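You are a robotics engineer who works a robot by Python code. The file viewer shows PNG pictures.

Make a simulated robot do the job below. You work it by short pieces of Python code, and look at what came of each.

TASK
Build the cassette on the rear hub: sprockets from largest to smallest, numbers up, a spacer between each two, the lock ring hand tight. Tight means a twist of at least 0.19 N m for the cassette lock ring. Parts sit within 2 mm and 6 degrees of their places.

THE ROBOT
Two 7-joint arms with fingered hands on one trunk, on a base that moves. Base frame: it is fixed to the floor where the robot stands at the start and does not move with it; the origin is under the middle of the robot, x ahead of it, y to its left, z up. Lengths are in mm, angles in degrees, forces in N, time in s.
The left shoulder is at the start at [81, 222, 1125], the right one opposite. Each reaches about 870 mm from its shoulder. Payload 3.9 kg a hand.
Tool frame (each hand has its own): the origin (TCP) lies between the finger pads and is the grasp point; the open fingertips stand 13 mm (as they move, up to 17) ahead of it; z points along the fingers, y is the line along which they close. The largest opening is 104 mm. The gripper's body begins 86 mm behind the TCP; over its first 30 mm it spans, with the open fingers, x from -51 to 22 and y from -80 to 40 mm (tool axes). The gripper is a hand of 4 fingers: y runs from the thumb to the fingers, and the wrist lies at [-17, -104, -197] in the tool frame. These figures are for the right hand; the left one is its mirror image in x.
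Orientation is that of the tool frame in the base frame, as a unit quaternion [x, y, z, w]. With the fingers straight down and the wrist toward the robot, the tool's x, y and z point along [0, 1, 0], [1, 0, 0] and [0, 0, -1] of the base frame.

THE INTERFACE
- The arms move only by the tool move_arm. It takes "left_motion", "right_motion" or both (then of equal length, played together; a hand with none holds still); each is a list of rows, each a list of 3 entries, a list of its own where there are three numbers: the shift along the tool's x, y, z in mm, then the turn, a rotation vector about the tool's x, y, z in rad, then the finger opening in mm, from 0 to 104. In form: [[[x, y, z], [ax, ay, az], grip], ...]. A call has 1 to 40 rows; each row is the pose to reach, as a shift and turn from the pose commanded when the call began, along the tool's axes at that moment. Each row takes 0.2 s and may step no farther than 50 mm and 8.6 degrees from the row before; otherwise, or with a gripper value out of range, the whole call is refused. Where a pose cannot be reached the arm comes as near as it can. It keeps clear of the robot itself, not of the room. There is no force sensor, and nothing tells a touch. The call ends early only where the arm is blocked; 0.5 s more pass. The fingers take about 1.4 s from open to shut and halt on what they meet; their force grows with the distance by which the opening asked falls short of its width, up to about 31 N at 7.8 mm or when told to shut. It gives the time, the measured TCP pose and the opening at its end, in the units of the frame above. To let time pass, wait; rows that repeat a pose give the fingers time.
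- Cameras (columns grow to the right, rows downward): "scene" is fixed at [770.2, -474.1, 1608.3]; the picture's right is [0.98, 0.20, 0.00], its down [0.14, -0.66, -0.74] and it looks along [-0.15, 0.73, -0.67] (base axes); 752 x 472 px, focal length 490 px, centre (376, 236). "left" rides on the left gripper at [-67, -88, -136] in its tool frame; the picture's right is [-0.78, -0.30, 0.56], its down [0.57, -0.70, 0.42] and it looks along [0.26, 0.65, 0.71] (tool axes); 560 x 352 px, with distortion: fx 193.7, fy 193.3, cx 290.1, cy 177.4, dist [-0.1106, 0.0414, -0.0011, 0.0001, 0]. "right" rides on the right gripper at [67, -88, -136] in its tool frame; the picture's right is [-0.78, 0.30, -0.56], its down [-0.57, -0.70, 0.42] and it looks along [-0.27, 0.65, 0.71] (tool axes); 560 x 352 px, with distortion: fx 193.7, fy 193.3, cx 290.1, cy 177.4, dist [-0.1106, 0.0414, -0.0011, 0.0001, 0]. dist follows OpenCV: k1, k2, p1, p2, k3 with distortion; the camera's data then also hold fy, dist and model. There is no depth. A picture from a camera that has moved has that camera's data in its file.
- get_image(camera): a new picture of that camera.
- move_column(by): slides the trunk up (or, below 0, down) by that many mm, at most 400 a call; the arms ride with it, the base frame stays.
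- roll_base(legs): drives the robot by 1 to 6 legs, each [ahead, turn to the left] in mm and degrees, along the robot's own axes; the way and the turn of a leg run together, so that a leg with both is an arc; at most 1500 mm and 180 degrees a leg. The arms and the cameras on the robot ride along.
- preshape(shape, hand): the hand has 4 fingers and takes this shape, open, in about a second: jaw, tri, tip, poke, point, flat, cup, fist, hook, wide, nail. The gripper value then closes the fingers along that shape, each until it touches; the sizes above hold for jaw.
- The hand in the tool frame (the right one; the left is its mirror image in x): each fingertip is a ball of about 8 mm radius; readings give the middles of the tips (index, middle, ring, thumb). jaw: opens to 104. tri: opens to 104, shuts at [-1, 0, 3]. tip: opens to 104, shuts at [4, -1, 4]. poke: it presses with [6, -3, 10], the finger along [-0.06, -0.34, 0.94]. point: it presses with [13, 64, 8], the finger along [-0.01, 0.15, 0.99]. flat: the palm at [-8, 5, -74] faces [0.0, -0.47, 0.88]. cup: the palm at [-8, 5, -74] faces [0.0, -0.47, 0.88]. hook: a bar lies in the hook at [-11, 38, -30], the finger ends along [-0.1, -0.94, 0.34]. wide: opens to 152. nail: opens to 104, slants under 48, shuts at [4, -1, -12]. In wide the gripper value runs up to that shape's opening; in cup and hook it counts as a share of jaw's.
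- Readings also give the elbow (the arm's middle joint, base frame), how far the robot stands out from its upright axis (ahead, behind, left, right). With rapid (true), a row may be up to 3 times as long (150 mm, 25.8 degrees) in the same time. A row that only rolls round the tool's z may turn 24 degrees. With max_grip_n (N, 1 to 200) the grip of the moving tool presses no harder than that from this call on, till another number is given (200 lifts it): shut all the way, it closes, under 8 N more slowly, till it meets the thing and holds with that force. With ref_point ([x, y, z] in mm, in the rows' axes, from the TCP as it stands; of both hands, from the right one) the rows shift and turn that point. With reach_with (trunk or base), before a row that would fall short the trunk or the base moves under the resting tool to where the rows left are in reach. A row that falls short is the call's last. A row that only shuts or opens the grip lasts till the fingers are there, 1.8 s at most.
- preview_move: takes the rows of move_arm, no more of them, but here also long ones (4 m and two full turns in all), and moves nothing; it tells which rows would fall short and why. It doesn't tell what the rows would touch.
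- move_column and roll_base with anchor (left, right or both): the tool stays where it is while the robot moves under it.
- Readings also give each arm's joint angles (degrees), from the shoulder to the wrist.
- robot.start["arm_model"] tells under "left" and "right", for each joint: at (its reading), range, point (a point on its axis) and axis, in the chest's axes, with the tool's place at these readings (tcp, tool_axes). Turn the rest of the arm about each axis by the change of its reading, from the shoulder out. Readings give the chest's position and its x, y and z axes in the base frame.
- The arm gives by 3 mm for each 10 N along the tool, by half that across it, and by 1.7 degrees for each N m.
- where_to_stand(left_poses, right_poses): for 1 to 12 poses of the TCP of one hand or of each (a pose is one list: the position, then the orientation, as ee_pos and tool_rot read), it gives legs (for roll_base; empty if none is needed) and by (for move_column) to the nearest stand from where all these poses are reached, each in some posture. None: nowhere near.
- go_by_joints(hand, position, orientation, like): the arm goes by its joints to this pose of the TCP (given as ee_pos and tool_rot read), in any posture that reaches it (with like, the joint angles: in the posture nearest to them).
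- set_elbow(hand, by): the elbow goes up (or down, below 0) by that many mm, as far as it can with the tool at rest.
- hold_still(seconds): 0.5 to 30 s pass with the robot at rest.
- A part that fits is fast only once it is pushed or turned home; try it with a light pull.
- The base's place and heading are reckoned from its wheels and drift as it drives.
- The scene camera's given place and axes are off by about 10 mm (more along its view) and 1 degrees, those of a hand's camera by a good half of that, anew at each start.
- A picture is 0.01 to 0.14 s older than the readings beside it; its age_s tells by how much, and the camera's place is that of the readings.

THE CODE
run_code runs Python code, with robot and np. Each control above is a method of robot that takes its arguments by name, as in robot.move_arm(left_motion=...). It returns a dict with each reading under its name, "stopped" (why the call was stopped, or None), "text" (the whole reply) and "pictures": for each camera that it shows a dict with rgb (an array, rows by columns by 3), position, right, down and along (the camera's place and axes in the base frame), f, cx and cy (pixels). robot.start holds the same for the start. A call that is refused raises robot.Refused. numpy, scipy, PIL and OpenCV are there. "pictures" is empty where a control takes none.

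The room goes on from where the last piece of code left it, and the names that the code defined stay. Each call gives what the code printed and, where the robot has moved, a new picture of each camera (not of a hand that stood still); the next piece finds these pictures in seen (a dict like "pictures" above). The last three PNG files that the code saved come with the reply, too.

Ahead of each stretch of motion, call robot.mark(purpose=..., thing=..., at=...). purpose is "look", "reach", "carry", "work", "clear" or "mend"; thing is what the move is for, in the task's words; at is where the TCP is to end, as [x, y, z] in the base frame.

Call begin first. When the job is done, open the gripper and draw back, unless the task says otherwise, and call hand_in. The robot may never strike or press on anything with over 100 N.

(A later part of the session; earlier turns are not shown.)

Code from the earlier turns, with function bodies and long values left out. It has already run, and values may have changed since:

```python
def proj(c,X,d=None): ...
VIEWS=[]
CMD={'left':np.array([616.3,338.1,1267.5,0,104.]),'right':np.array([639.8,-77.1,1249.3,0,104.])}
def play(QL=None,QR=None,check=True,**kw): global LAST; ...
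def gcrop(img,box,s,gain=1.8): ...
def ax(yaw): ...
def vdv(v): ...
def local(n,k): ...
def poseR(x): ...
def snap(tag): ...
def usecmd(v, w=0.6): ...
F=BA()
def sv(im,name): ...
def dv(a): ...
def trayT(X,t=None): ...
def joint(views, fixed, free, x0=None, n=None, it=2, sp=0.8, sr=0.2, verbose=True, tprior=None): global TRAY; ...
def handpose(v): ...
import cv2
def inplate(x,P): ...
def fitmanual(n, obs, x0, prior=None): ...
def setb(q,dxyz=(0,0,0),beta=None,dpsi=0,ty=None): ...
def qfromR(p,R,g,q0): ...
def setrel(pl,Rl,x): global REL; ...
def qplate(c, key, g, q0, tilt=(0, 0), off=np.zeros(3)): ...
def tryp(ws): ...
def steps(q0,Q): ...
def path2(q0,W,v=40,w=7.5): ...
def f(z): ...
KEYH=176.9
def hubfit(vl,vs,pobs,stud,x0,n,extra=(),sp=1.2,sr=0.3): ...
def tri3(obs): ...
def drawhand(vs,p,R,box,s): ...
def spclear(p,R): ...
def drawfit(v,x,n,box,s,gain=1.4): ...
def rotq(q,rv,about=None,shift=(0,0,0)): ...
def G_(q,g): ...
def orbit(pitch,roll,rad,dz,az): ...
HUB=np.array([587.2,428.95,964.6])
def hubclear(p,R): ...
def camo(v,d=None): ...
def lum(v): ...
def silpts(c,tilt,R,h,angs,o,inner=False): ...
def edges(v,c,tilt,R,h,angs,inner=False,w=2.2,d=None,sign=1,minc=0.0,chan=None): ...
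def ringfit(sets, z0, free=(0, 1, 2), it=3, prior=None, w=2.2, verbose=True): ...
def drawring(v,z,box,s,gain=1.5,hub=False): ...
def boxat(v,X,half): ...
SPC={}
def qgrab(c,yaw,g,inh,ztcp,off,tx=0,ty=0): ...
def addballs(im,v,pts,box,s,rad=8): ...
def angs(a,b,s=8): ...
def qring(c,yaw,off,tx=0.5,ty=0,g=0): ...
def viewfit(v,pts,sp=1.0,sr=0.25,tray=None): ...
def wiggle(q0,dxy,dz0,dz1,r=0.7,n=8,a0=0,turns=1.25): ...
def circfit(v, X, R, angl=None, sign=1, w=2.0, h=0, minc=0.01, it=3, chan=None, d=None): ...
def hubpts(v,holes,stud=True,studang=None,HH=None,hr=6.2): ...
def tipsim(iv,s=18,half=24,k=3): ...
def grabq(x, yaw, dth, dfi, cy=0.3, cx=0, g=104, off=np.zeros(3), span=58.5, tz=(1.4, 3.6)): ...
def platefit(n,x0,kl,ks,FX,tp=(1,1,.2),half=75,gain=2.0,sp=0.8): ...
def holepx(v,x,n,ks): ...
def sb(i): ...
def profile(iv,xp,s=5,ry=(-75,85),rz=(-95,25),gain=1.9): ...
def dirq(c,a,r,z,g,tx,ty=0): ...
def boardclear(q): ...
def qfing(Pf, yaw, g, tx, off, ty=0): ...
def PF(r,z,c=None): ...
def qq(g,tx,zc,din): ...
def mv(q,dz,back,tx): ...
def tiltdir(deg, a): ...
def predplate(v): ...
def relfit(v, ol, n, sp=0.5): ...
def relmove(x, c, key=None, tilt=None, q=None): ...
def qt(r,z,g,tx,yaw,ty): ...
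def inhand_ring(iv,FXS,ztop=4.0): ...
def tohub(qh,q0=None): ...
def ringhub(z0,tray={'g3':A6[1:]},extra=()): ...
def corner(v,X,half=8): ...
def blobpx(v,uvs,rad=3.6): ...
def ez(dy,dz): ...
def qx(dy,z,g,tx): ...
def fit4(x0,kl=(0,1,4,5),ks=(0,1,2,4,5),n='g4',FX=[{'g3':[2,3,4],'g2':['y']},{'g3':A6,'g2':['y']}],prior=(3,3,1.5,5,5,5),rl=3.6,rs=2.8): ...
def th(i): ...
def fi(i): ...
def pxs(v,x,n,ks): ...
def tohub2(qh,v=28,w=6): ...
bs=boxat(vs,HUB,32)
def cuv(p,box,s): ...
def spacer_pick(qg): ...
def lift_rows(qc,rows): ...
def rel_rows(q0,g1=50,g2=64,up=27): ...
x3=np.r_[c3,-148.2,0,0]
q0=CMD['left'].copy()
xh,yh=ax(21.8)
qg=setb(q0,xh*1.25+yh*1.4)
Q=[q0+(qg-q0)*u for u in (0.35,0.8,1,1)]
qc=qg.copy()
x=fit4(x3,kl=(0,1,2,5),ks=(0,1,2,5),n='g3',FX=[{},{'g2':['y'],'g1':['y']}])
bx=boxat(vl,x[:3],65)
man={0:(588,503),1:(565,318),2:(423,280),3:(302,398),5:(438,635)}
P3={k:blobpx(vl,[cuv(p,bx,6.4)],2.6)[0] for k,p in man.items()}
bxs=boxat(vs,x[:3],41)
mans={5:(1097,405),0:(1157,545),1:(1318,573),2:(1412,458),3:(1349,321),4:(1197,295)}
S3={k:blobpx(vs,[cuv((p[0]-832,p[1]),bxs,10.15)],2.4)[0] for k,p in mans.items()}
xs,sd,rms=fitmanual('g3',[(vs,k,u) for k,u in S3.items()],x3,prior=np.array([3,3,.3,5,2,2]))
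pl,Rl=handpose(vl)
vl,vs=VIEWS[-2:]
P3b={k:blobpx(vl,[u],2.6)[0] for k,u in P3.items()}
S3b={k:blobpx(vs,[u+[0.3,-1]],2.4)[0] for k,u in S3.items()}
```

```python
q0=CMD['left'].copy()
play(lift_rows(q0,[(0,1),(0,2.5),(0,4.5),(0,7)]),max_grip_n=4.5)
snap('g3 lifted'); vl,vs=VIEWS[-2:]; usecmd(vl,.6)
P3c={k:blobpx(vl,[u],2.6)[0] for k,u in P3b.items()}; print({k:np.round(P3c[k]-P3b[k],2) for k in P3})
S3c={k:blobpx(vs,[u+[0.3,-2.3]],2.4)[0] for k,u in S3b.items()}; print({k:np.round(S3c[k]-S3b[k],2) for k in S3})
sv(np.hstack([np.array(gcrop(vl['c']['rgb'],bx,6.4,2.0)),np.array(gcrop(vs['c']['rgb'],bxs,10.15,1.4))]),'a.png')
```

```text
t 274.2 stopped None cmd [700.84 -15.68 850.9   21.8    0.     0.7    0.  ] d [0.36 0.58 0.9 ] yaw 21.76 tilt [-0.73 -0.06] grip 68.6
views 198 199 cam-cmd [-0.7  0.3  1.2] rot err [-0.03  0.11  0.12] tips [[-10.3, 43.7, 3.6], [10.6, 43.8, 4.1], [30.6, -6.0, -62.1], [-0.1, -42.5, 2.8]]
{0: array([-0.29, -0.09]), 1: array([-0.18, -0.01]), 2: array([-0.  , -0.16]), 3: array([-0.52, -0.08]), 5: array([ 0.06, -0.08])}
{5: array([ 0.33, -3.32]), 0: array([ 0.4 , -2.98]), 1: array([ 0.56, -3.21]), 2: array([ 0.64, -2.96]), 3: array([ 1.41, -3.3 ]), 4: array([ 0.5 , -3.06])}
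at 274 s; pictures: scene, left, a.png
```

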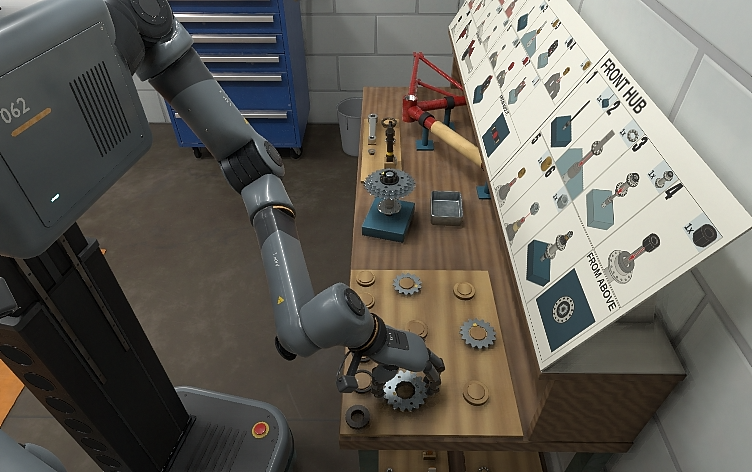

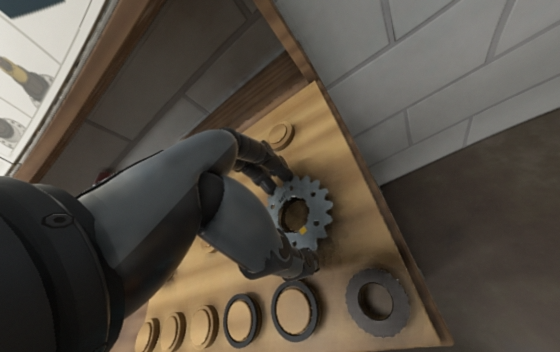

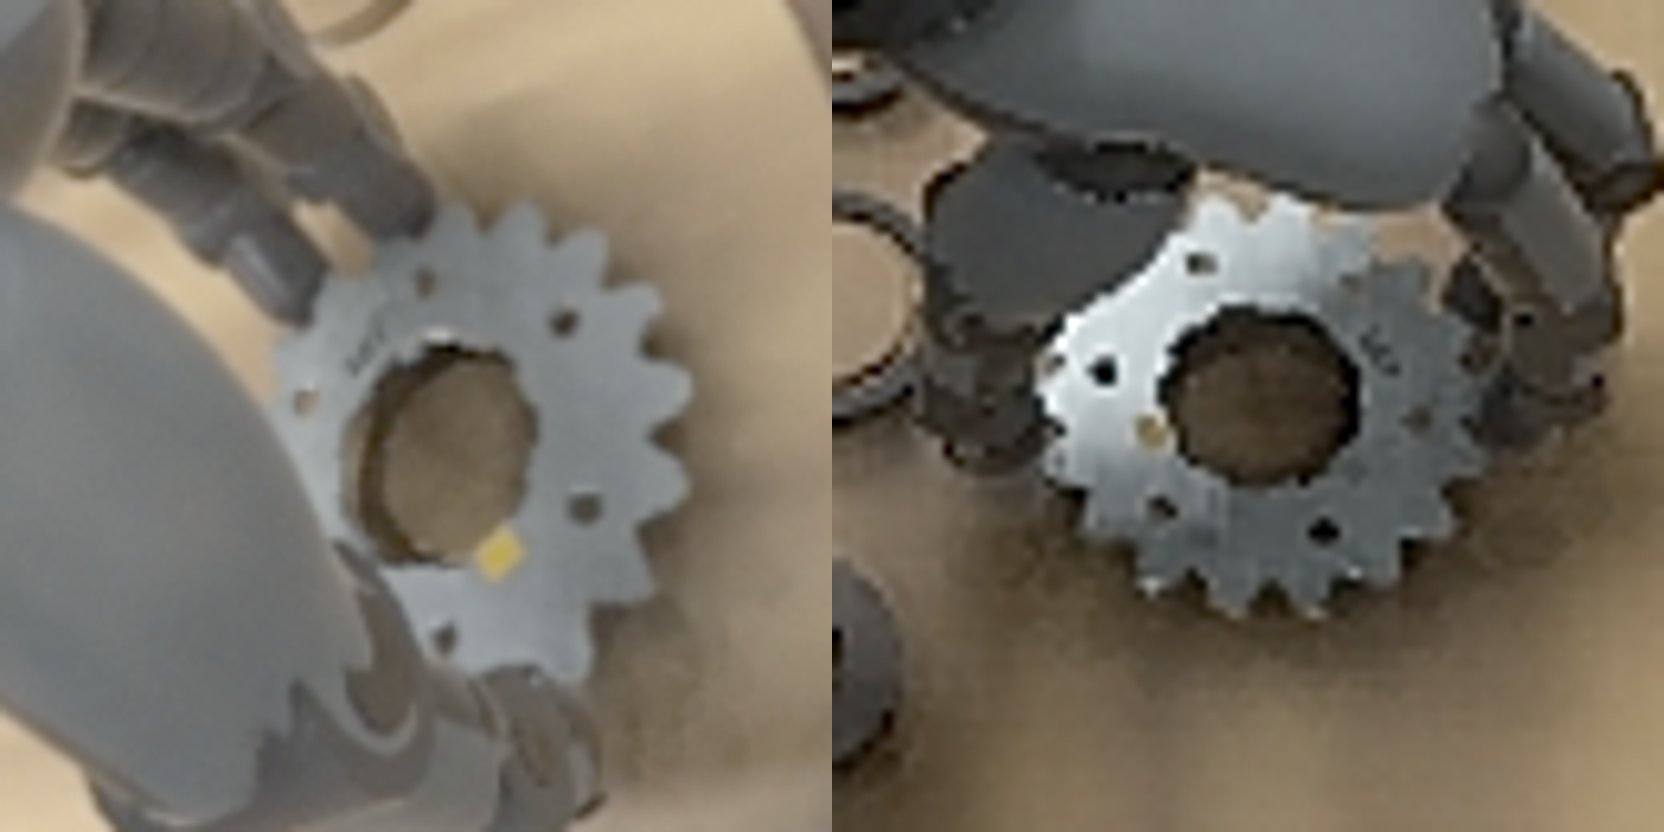

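```python
v=VIEWS[194]; p_,R_=handpose(v); xf=np.r_[xs[:4],0,0]
setrel(p_,R_,xf); print(REL[0])
# refit in-hand pose from the lifted picture, with the closed grasp as prior
vl.pop('d',None); vl['d']=vdv(vl); pl,Rl=handpose(vl); xp=predplate(vl)
xx,sd,rms=fitmanual('g3',[(vl,k,(P3b[k]+P3c[k])/2) for k in P3],xp,prior=np.array([1,1,.4,2,1.5,1.5])); print(xx-xp,sd,rms)
setrel(pl,Rl,xx); print(REL[0],np.degrees(REL[1][:2,2]))
P3h={k:(P3b[k]+P3c[k])/2 for k in P3}
off=np.array([-0.9,2.1,1.4])
qh=qplate(np.r_[HUB[:2],968.8],KEYH,0,np.r_[0,0,0,-13,0,0,0],off=off); print(qh)
Q=tohub2(qh); print(len(Q),min(boardclear(q) for q in Q),steps(CMD['left'],Q))
play(Q,max_grip_n=4.5)
snap('g3 hub hover'); vl,vs=VIEWS[-2:]; usecmd(vl,.6)
B4=(238,158,348,268)
sv(np.hstack([np.array(gcrop(vl['c']['rgb'],B4,8,1.8)),np.array(gcrop(vs['c']['rgb'],bs,13.75,1.4))]),'a.png')
print({k:np.round(blobpx(vl,[u],2.6)[0]-u,2) for k,u in P3h.items()})
```

```text
[-0.9   4.2   3.92]
[-0.63 -0.28 -0.16  0.04 -0.06 -1.34] [0.17 0.23 0.34 0.29 0.59 0.59] 0.1685050398531306
[-0.92  3.51  4.08] [ 0.61 -1.65]
[585.02 428.52 971.59 -13.86   0.     1.66   0.61]
20 116 (np.float64(27.568902664869878), np.float64(2.1427843914622056))
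t 278.6 stopped None cmd [585.02 428.52 971.59 -13.86   0.     1.66   0.61] d [ 2.18 -2.82  5.61] yaw -14.37 tilt [-1.09  1.04] grip 0.0
views 200 201 cam-cmd [ 2.01 -4.04  6.51] rot err [-0.4   0.08  0.33] tips [[-6.4, 4.7, 3.3], [10.4, 1.7, 2.1], [30.4, -5.8, -60.9], [-0.5, -6.6, 2.7]]
{0: array([-0.15,  3.86]), 1: array([0.23, 2.82]), 2: array([-3.49,  2.52]), 3: array([ 2.68, -2.  ]), 5: array([ 0.38, -0.49])}
at 279 s; pictures: scene, left, a.png
```

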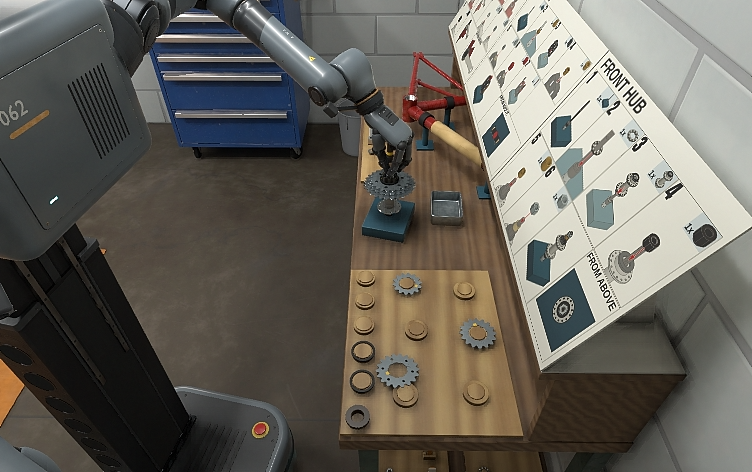

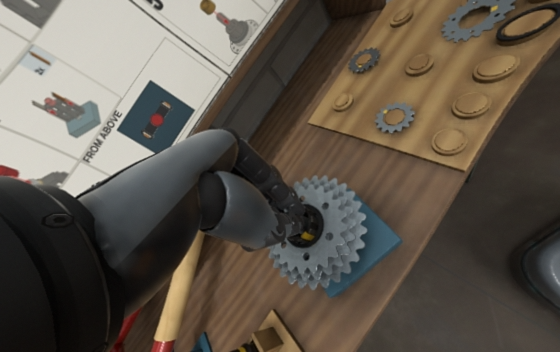

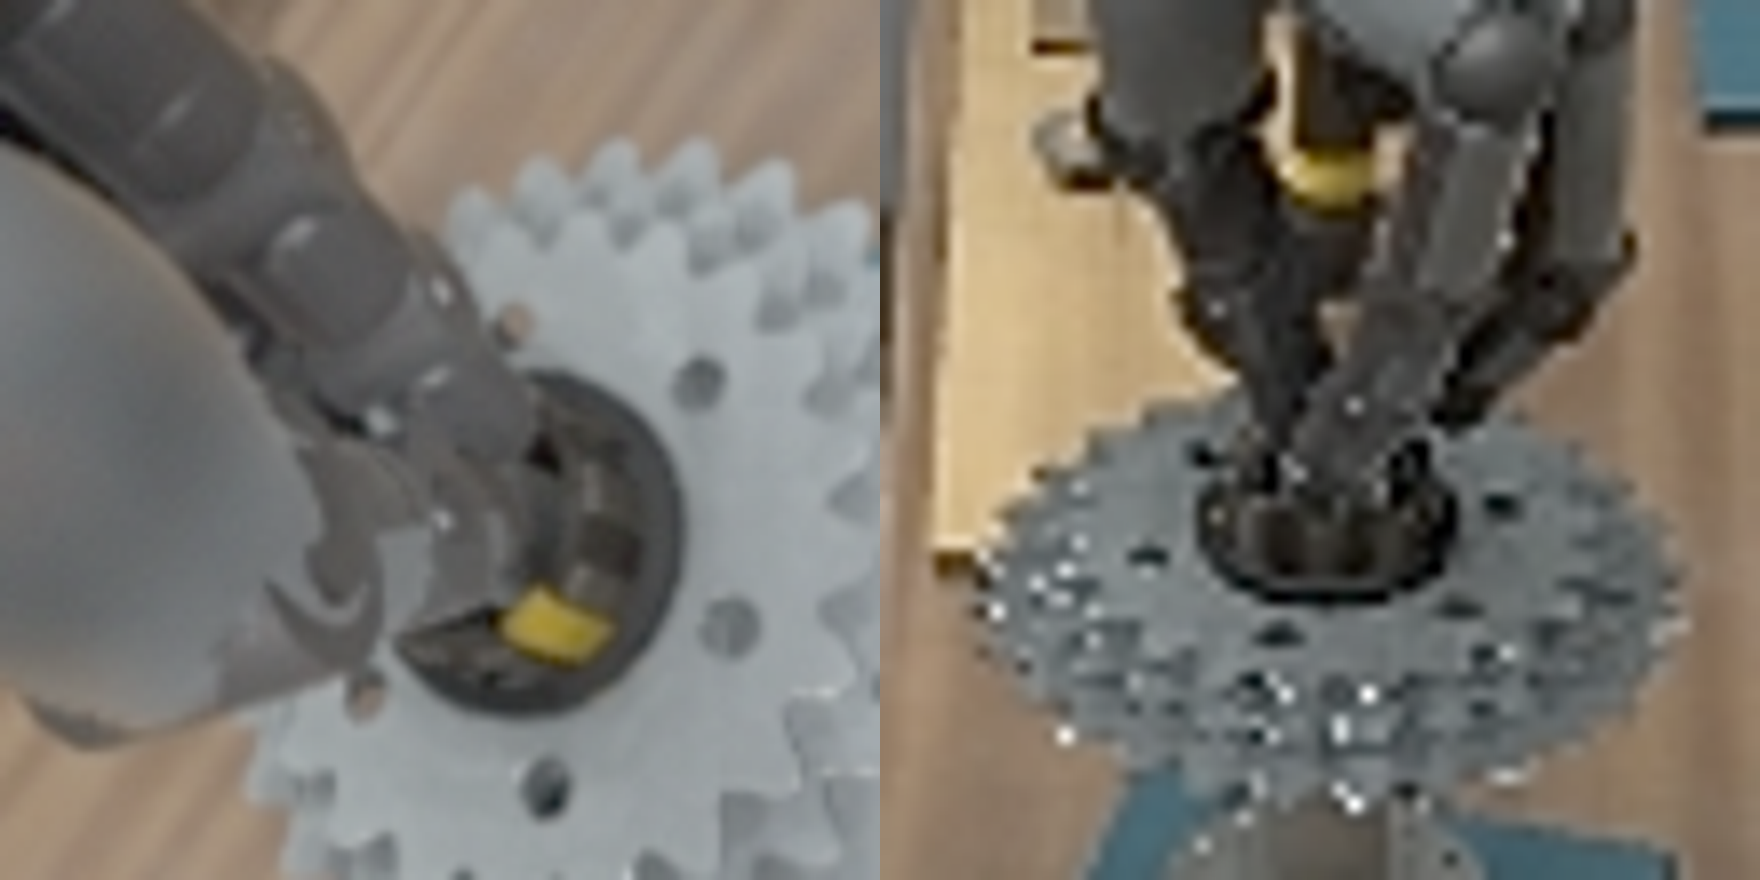

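```python
sv(np.hstack([np.array(gcrop(vs['c']['rgb'],(345,335,445,425),9,1.3)),np.array(gcrop(vl['c']['rgb'],(430,0,540,99),8.182,1.6))[:810]]),'a.png')
```

```text
at 279 s; pictures: a.png
```

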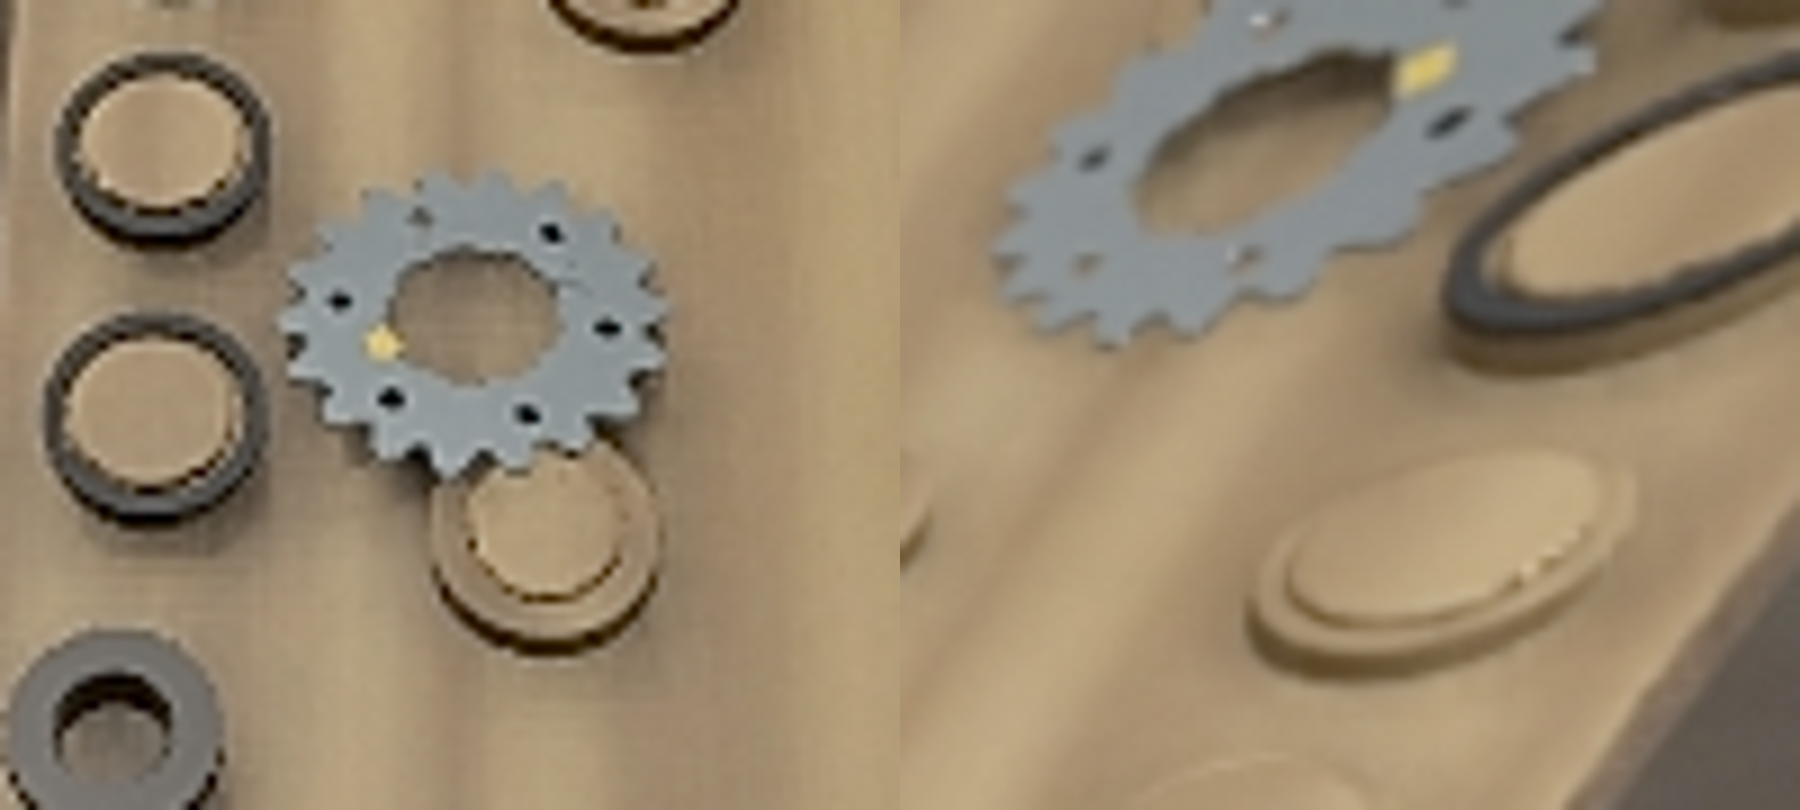

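```python
bq=(345,335,445,425)
mans={5:(340,300),0:(391,399),1:(528,413),2:(608,328),3:(552,232),4:(421,217)}
S3={k:blobpx(vs,[cuv(p,bq,9)],2.4)[0] for k,p in mans.items()}
x0=np.r_[690,30,834,-150,-6,0]
xs,sd,rms=fitmanual('g3',[(vs,k,u) for k,u in S3.items()],x0,prior=np.array([30,30,1,10,3,3])); print('scene',xs,sd,rms)
joint([vl,vs],[{'g2':['y'],'g1':['y']},{'g2':['y'],'g1':['y']}],None,tprior=np.array([.5,.5,.05]),sp=2)
bl=(430,0,540,99)
manl={5:(1447,123),4:(1240,255),3:(1087,265),2:(1095,158)}
for k in range(6): print(k,(proj(vl['c'],xs[:3]+poseR(xs)@local('g3',k),vl['d'])[0]+.5-bl[:2])*8.182+[900,0])
print(trayT(F['g3']))
A=np.arange(0,360,20)+xs[3]
print(np.round([np.r_[a,xs[:3]+poseR(xs)@(39*dv(a-xs[3]))] for a in A],1))
```

```text
scene [ 683.92   27.54  834.01 -146.2    -7.87   -2.61] [0.2  0.66 0.99 0.5  0.81 0.98] 0.09181903761257436
tray [-2.59  1.17 -0.1 ] rms 0.41 bad [(1, 'g1', 'y', array([0.7, 0.5]))]
 view err [ 0.99 -6.1   2.56 -0.11  0.09  0.05]
0 [1488.12  -20.41]
1 [1283.1    20.75]
2 [1103.84  156.55]
3 [1095.43  265.17]
4 [1259.24  258.56]
5 [1469.98  112.41]
[705.63 -17.07 838.14]
[[-146.2  651.5    5.9  835.5]
 [-126.2  660.8   -3.7  837.3]
 [-106.2  672.9   -9.6  838.6]
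 [ -86.2  686.4  -11.   839.5]
 [ -66.2  699.5   -7.8  839.6]
 [ -46.2  710.8   -0.3  839.1]
 [ -26.2  718.8   10.6  838. ]
 [  -6.2  722.6   23.5  836.4]
 [  13.8  721.8   36.9  834.5]
 [  33.8  716.4   49.1  832.5]
 [  53.8  707.    58.8  830.8]
 [  73.8  694.9   64.7  829.4]
 [  93.8  681.5   66.1  828.6]
 [ 113.8  668.3   62.8  828.4]
 [ 133.8  657.    55.3  828.9]
 [ 153.8  649.    44.5  830.1]
 [ 173.8  645.2   31.6  831.7]
 [ 193.8  646.1   18.2  833.6]]
at 279 s; pictures: none, as the robot has not moved
```

```python
XL=xs.copy(); XL[:3]=(684.1,26.8,835.2); XL[4:6]=(-7.2,-2.5)
q0=CMD['left'].copy()
robot.mark(purpose='mend',thing='fourth sprocket',at=[709.0,38.0,850.0])
Q=np.array([setb(q0,(0,0,8)),setb(q0,(1,-3,20)),setb(q0,(3,-10,28))]); Q[:,4]=(0,15,30)
play(Q,max_grip_n=5)
r=robot.preshape(shape='nail',hand='left'); LAST=r; CMD['left'][4]=r['left_grip_width']; print(r['text'][:900])
qh=np.array([709,39,868,23.8,36,0,0.])
q0=CMD['left']; D=qh-q0
a=q0+D*0.22; a[2]=990; b=q0+D*0.6; b[2]=940; c=q0+D*0.965; c[2]=qh[2]+18
Q=path2(q0,[a,b,c,qh]); print(len(Q),min(boardclear(q) for q in Q))
play(Q,max_grip_n=5)
snap('g3 nail hover'); vl,vs=VIEWS[-2:]; usecmd(vl,.6)
sv(np.hstack([np.array(gcrop(vl['c']['rgb'],(220,130,360,290),5.5,2.0)),np.array(gcrop(vs['c']['rgb'],(360,310,460,420),8,1.6))]),'a.png')
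```

```text
t 279.7 stopped None cmd [588.02 418.52 999.59 -13.86  30.     1.66   0.61] d [-0.72  0.58  1.51] yaw -13.96 tilt [-1.74  1.11] grip 24.8
time_s: 280.6
left_ee_pos: [587.4, 419.3, 1000.8]
left_tool_rot: [0.788, 0.615, -0.005, -0.017]
left_grip_width: 90.6
left_shape: nail
left_fingertips: [[-11.8, 57.4, 2.8], [10.6, -3.0, -43.1], [30.2, -6.8, -53.9], [0.5, -59.0, 0.3]]
left_joint angles: [-32.0, 88.1, 2.8, 122.4, 62.0, -32.6, 20.0]
left_elbow: [175.5, 513.3, 1329.9]
right_ee_pos: [515.6, -387.5, 1180.4]
right_tool_rot: [0.818, 0.574, 0.027, 0.036]
right_grip_width: 0.2
right_shape: point
right_fingertips: [[13.1, 62.7, 0.0], [-11.2, -6.9, -56.7], [-30.1, -10.0, -61.4], [18.3, 29.1, -26.8]]
right_joint angles: [64.1, 146.8, -74.9, 140.4, -96.2, 36.3, -134.2]
right_elbow: [87.0, -429.0, 1492.0]
trunk travel left (down, up): [-789.0, 151.0]
robot x, y, heading: [138.5, -1.5, -0.0]
stands out: [513.0, 235.0, 577.0, 503.0]
chest position: [139.1, -1.2, 1335.6]
chest axes: [[1.0, -0.0011, 0.0], [0.0011, 1.0, -0.0001], [0.0, 0.00
13 106
t 283.8 stopped None cmd [709.   39.  868.   23.8  36.    0.   -0. ] d [ 2.2 -0.6 -0.8] yaw 23.99 tilt [0.16 0.03] grip 37.9
views 202 203 cam-cmd [ 0.6  -0.39 -0.77] rot err [-0.01  0.1  -0.18] tips [[-9.0, 25.1, -12.4], [11.2, -3.0, -46.7], [30.8, -6.9, -55.4], [-0.8, -27.6, -13.6]]
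at 284 s; pictures: scene, left, a.png
```

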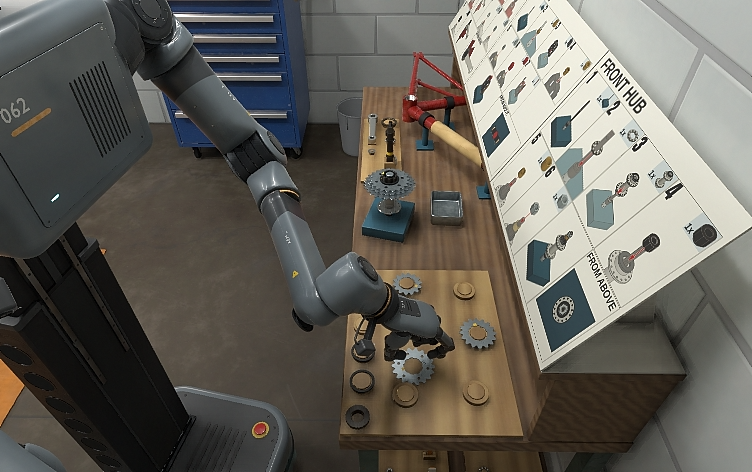

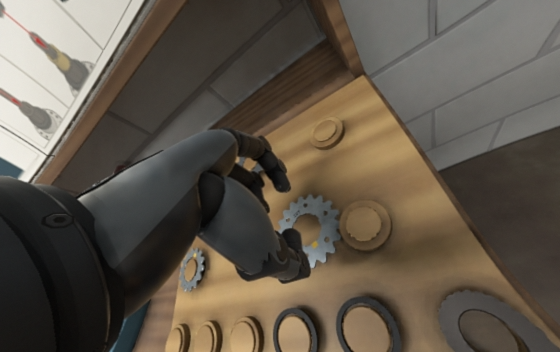

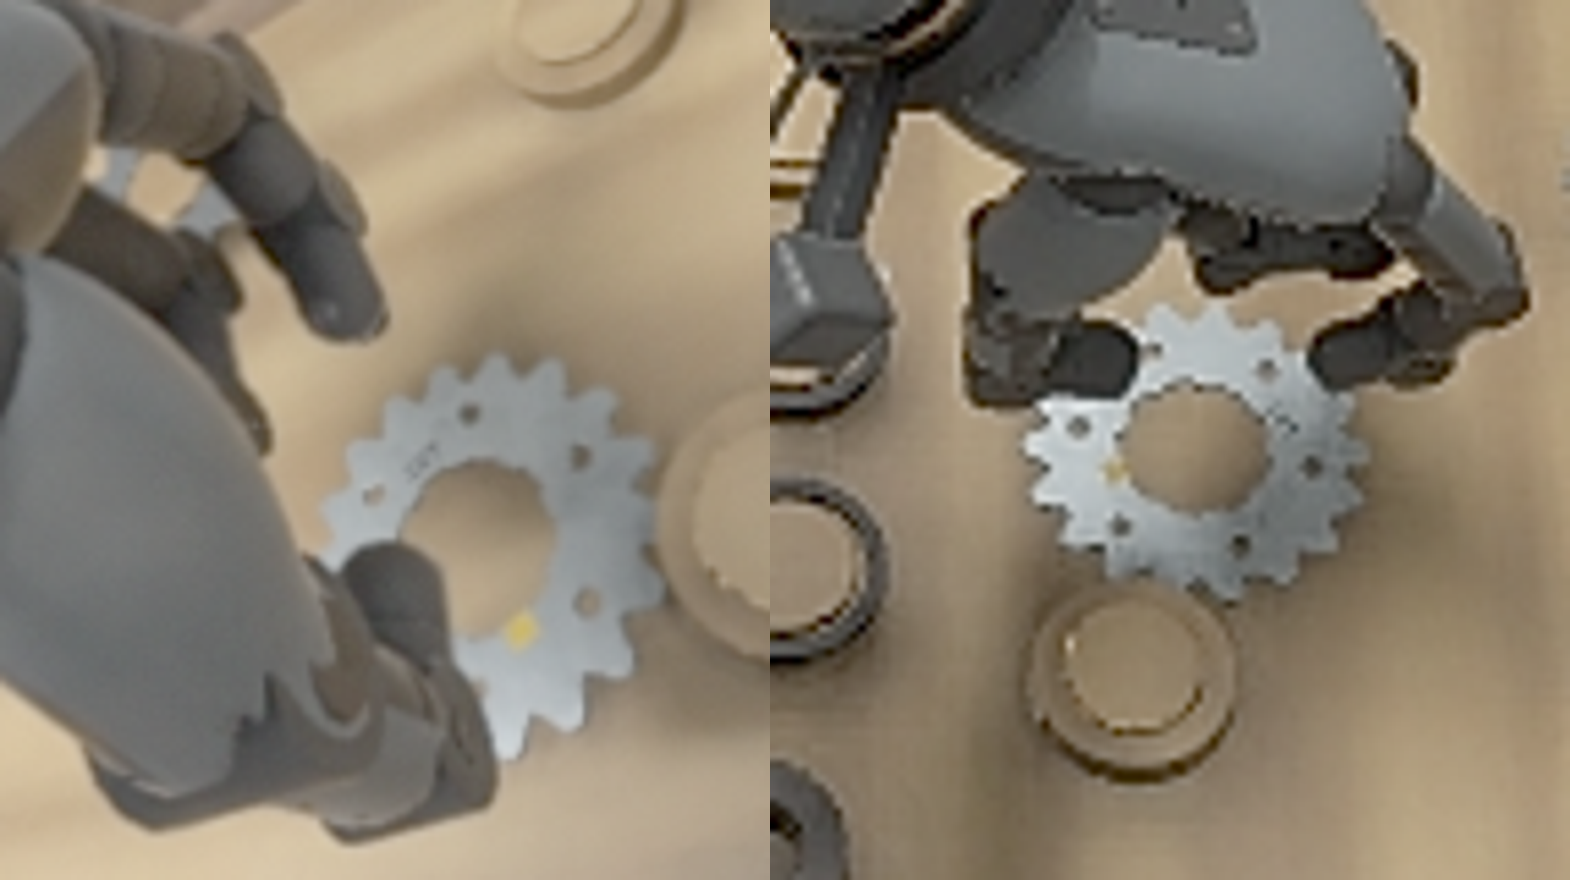

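```python
bq=(360,310,460,420); bl=(220,130,360,290)
mans={5:(1080,427),0:(1121,526),1:(1241,545),2:(1312,467),3:(1267,371),4:(1153,350)}
S3={k:blobpx(vs,[cuv((p[0]-770,p[1]),bq,8)],2.2)[0] for k,p in mans.items()}
xs,sd,rms=fitmanual('g3',[(vs,k,u) for k,u in S3.items()],np.r_[712,40,830.2,-150,0,0],prior=np.array([30,30,.3,10,3,3])); print('scene',xs,sd,rms)
manl={0:(586,602),1:(580,457),2:(470,413),3:(373,496)}
P3={k:cuv(p,bl,5.5) for k,p in manl.items()}
vl.pop('d',None)
S=SPC[5].copy(); S[0]-=.4
joint([vl,vs],[{'g1':['y']},{'g2':['y'],'g1':['y']}],None,tprior=np.array([.5,.5,.05]),sp=1.5)
x,sd,rms=fitmanual('g3',[(vs,k,u) for k,u in S3.items()]+[(vl,k,u) for k,u in P3.items()],xs,prior=np.array([30,30,10,10,5,5])); print('both',x,sd,rms)
sv(np.hstack([drawfit(vl,x,'g3',bl,5.5,2.0),drawfit(vs,x,'g3',bq,8,1.6)]),'a.png')
sv(np.hstack([np.array(gcrop(VIEWS[i]['c']['rgb'],(340,260,530,450),4.5,1.3)) for i in (201,203)]),'b.png')
```

```text
scene [ 708.67   43.76  830.24 -145.93   -0.46    2.92] [0.18 0.29 0.3  0.54 0.95 1.2 ] 0.5282861765184647
tray [-2.77  1.05 -0.09] rms 0.48 bad [(1, 'g1', 'y', array([0.8, 0.6]))]
 view err [ 0.16 -1.54  0.65  0.14  0.04  0.05]
both [ 708.71   43.96  830.48 -147.79   -0.09    1.15] [0.15 0.32 0.54 0.29 0.62 0.78] 0.5104677484976324
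at 284 s; pictures: a.png, b.png
```

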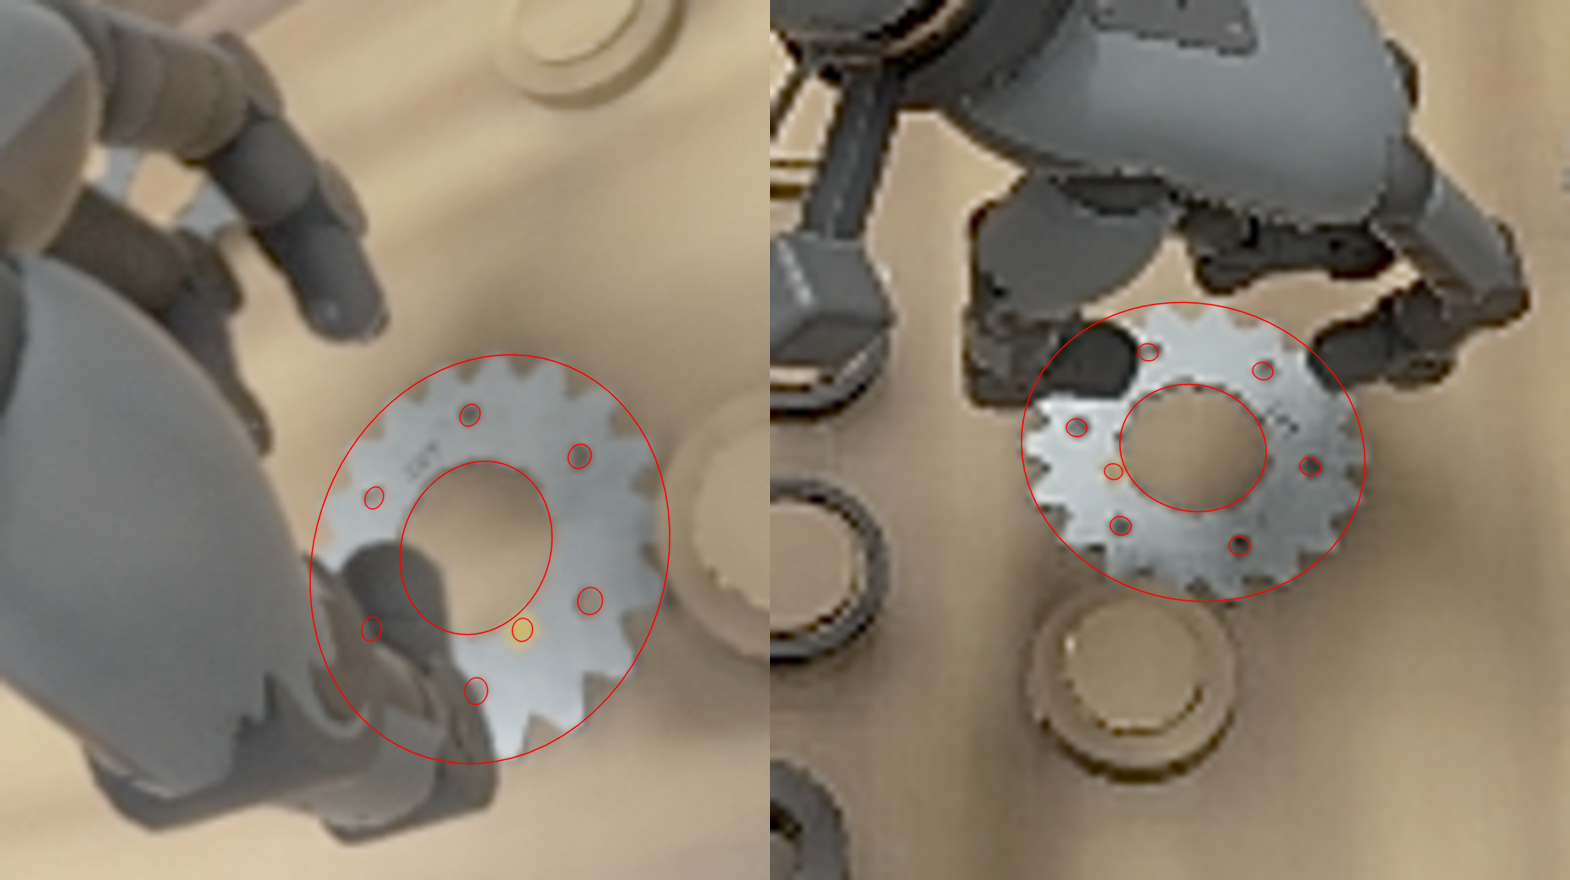

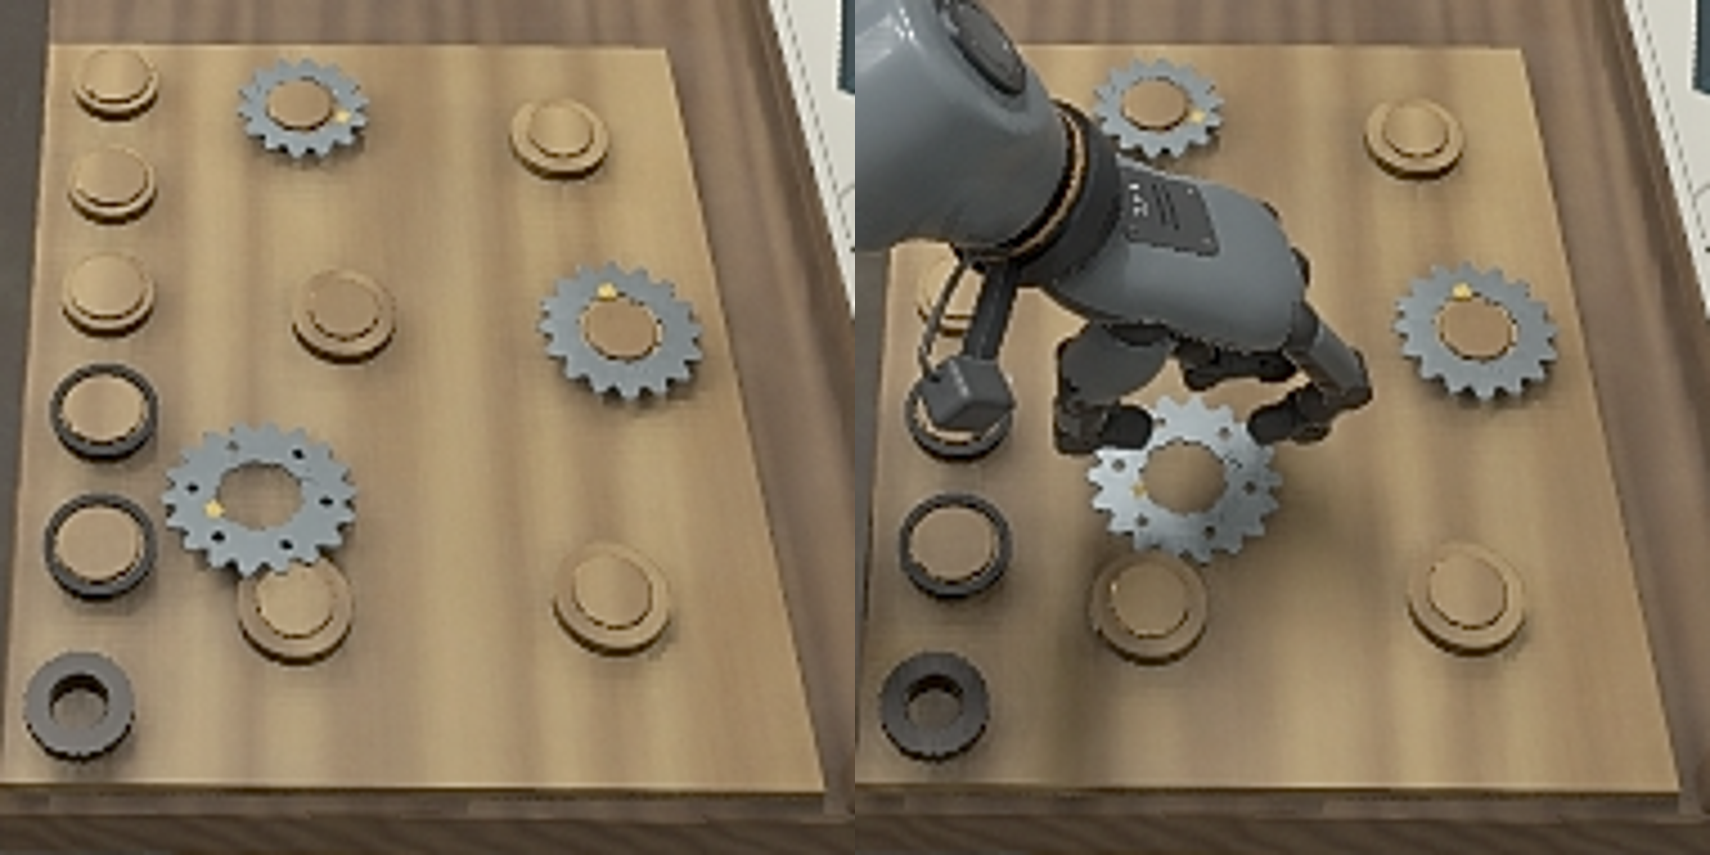

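```python
XL=np.r_[708.7,43.9,830.3,-147.6,0,0]
pl,Rl=handpose(vl); print('true-cmd',pl-CMD['left'][:3])
psi=-29.2; ad=XL[3]+10+280  # gap direction
print(ad)
mid=XL[:3]+26.0*dv(ad)
off=np.array([-0.3,0.3,0.3])
qg=qgrab(mid,psi,34,(-4.8,0.0),829.0,off); print(qg)
q0=CMD['left']; a=q0+(qg-q0)*0.9; a[2]=845
Q=path2(q0,[a,qg],v=20); print(len(Q))
play(Q,max_grip_n=5)
snap('g3 nail low'); vl,vs=VIEWS[-2:]; usecmd(vl,.6)
sv(np.hstack([np.array(gcrop(vl['c']['rgb'],(240,140,360,280),6.286,2.0))[:880],np.array(gcrop(vs['c']['rgb'],(360,310,460,420),8,1.6))]),'a.png')
```

```text
true-cmd [ 1.94 -0.68 -0.5 ]
142.4
[690.74  63.65 828.7  -29.2   34.     0.     0.  ]
9
t 286.0 stopped None cmd [690.74  63.65 828.7  -29.2   34.    -0.     0.  ] d [ 0.26  0.65 -0.1 ] yaw -29.17 tilt [-0.12  0.2 ] grip 35.0
views 204 205 cam-cmd [-1.16 -0.41 -0.75] rot err [ 0.26  0.04 -0.11] tips [[-9.4, 24.0, -12.5], [10.9, -3.2, -45.7], [30.2, -7.2, -53.1], [-0.4, -27.7, -13.2]]
at 286 s; pictures: scene, left, a.png
```

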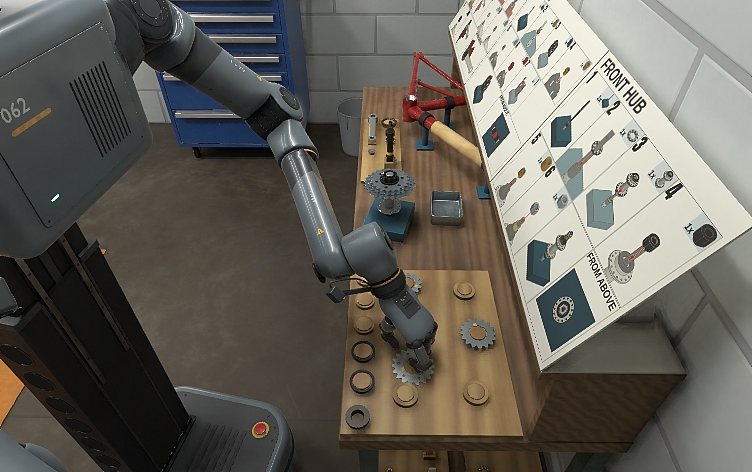

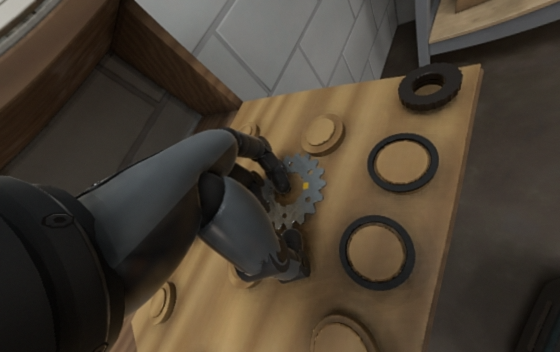

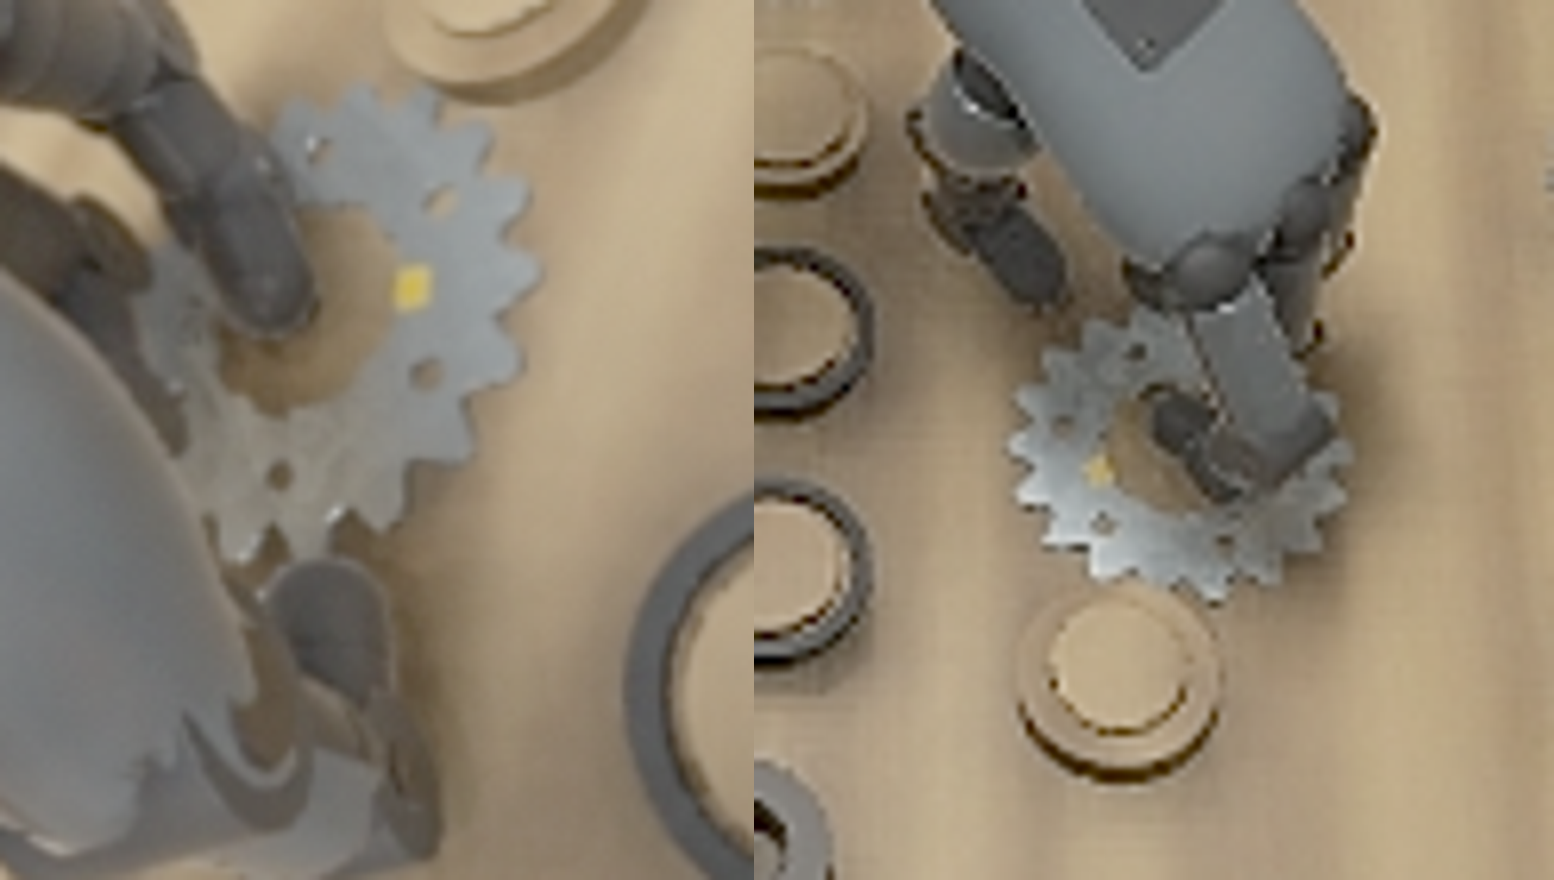

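```python
bl=(240,140,360,280); sl=6.286
manl={1:(317,152),0:(441,201),5:(426,374),4:(279,475),'y':(413,286)}
P3={k:cuv(p,bl,sl) for k,p in manl.items()}
vl.pop('d',None)
viewfit(vl,[(XL[:3]+poseR(XL)@local('g3',k),u,.25) for k,u in P3.items()],sp=1.2,sr=.2)
pl,Rl=handpose(vl); print('true-cmd',pl-CMD['left'][:3],'in hand',Rl.T@(XL[:3]-pl))
T=pl+np.array(vl['r']['left_fingertips'])[[0,3]]@Rl.T; print(T, inplate(XL,T))
def drawtips(v,im,box,s,T,zs=(None,828.3),r=7):
    d=v.get('d',vdv(v))
    for t in T:
        for z_,col in zip(zs,((0,255,255),(255,0,255))):
            c=t.copy()
            if z_ is not None: c[2]=z_
            uv=proj(v['c'],np.array([c+r*dv(a) for a in range(0,361,20)]),d)
            cv2.polylines(im,[(((uv+0.5-box[:2])*s)*16).astype(np.int32)],False,col,1,cv2.LINE_AA,4)
    return im
bq=(360,310,460,420)
sv(np.hstack([drawtips(vl,drawfit(vl,XL,'g3',bl,sl,2.0),bl,sl,T)[:880],drawtips(vs,drawfit(vs,XL,'g3',bq,8,1.6),bq,8,T)]),'a.png')
```

```text
view err [-0.29  0.29 -0.01 -0.07 -0.04 -0.16] res [ 0.5  0.2 -1.1 -0.7  0.9 -1.1  0.5  1.1 -1.2  0.6]
true-cmd [-0.91  0.45 -0.53] in hand [-8.56 26.28 -2.24]
[[706.34  44.25 840.57]
 [665.44  77.13 841.49]] [[  2.39 171.63  10.27]
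 [ 54.55 142.47  11.19]]
at 286 s; pictures: a.png
```

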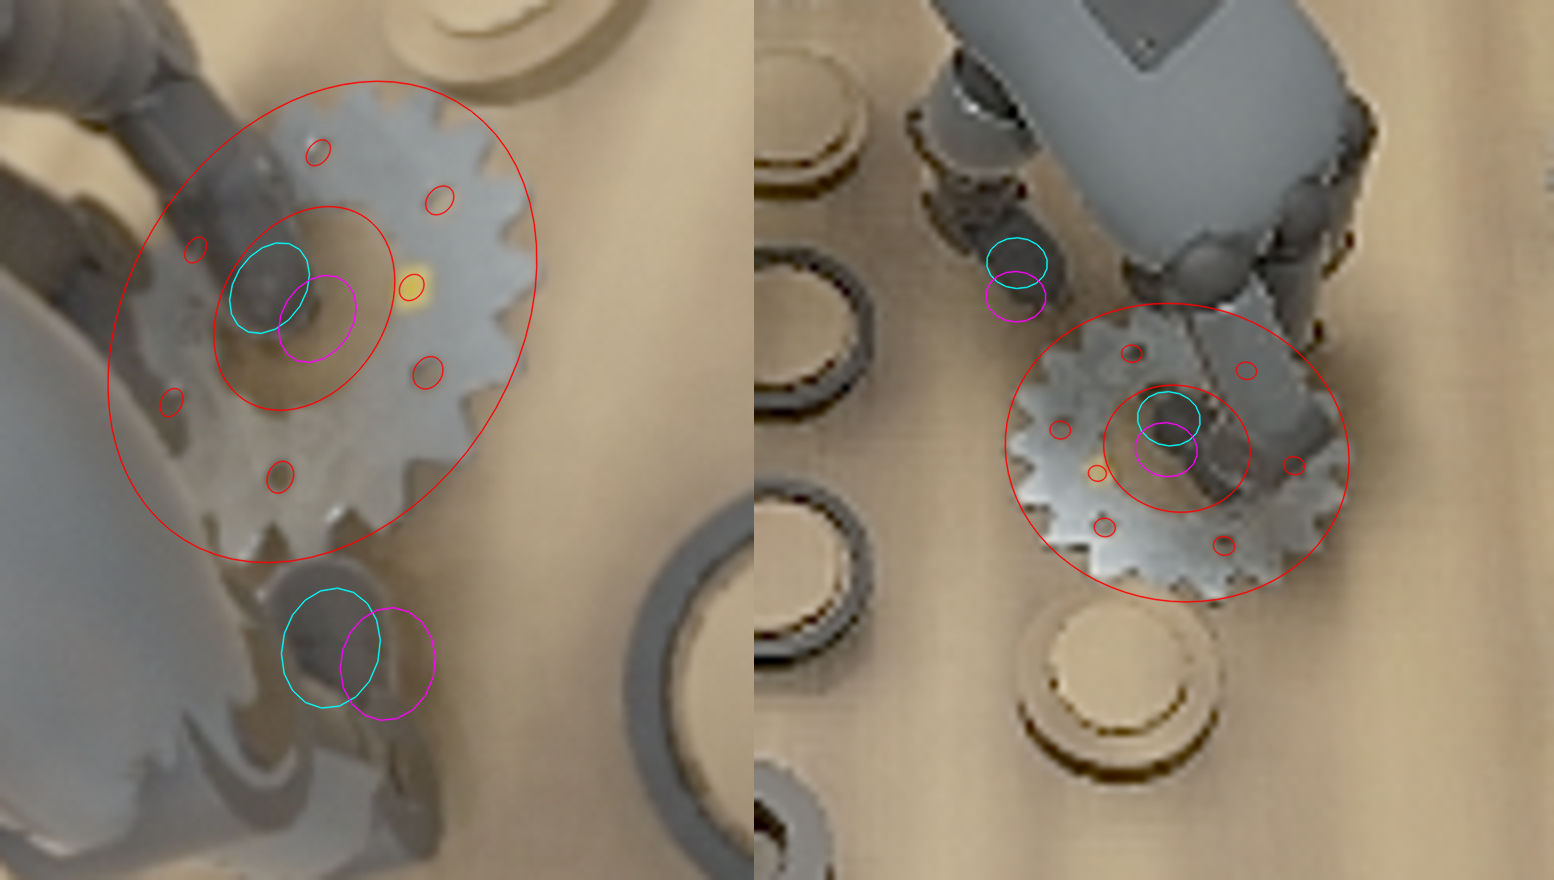

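```python
q0=CMD['left'].copy()
qg=setb(q0,(0.3,-0.1,-5.3)); qc=qg.copy(); qc[4]=0
play(np.array([setb(q0,(0.2,0,-2.5)),setb(q0,(0.3,-0.1,-4.6)),qg,qg,qc,qc]),max_grip_n=5)
snap('g3 nail closed'); vl,vs=VIEWS[-2:]; usecmd(vl,.6)
sv(np.hstack([np.array(gcrop(vl['c']['rgb'],bl,sl,2.0))[:880],np.array(gcrop(vs['c']['rgb'],bq,8,1.6))]),'a.png')
```

```text
t 287.8 stopped None cmd [691.04  63.55 823.4  -29.2    0.    -0.     0.  ] d [-0.24 -0.15  0.7 ] yaw -29.07 tilt [-0.1  -0.06] grip 20.7
views 206 207 cam-cmd [-2.46 -1.73  2.64] rot err [ 0.22 -0.03 -0.14] tips [[-9.5, 14.4, -11.7], [10.9, -3.2, -45.7], [30.2, -7.2, -53.1], [-1.3, -19.7, -13.9]]
at 288 s; pictures: scene, left, a.png
```

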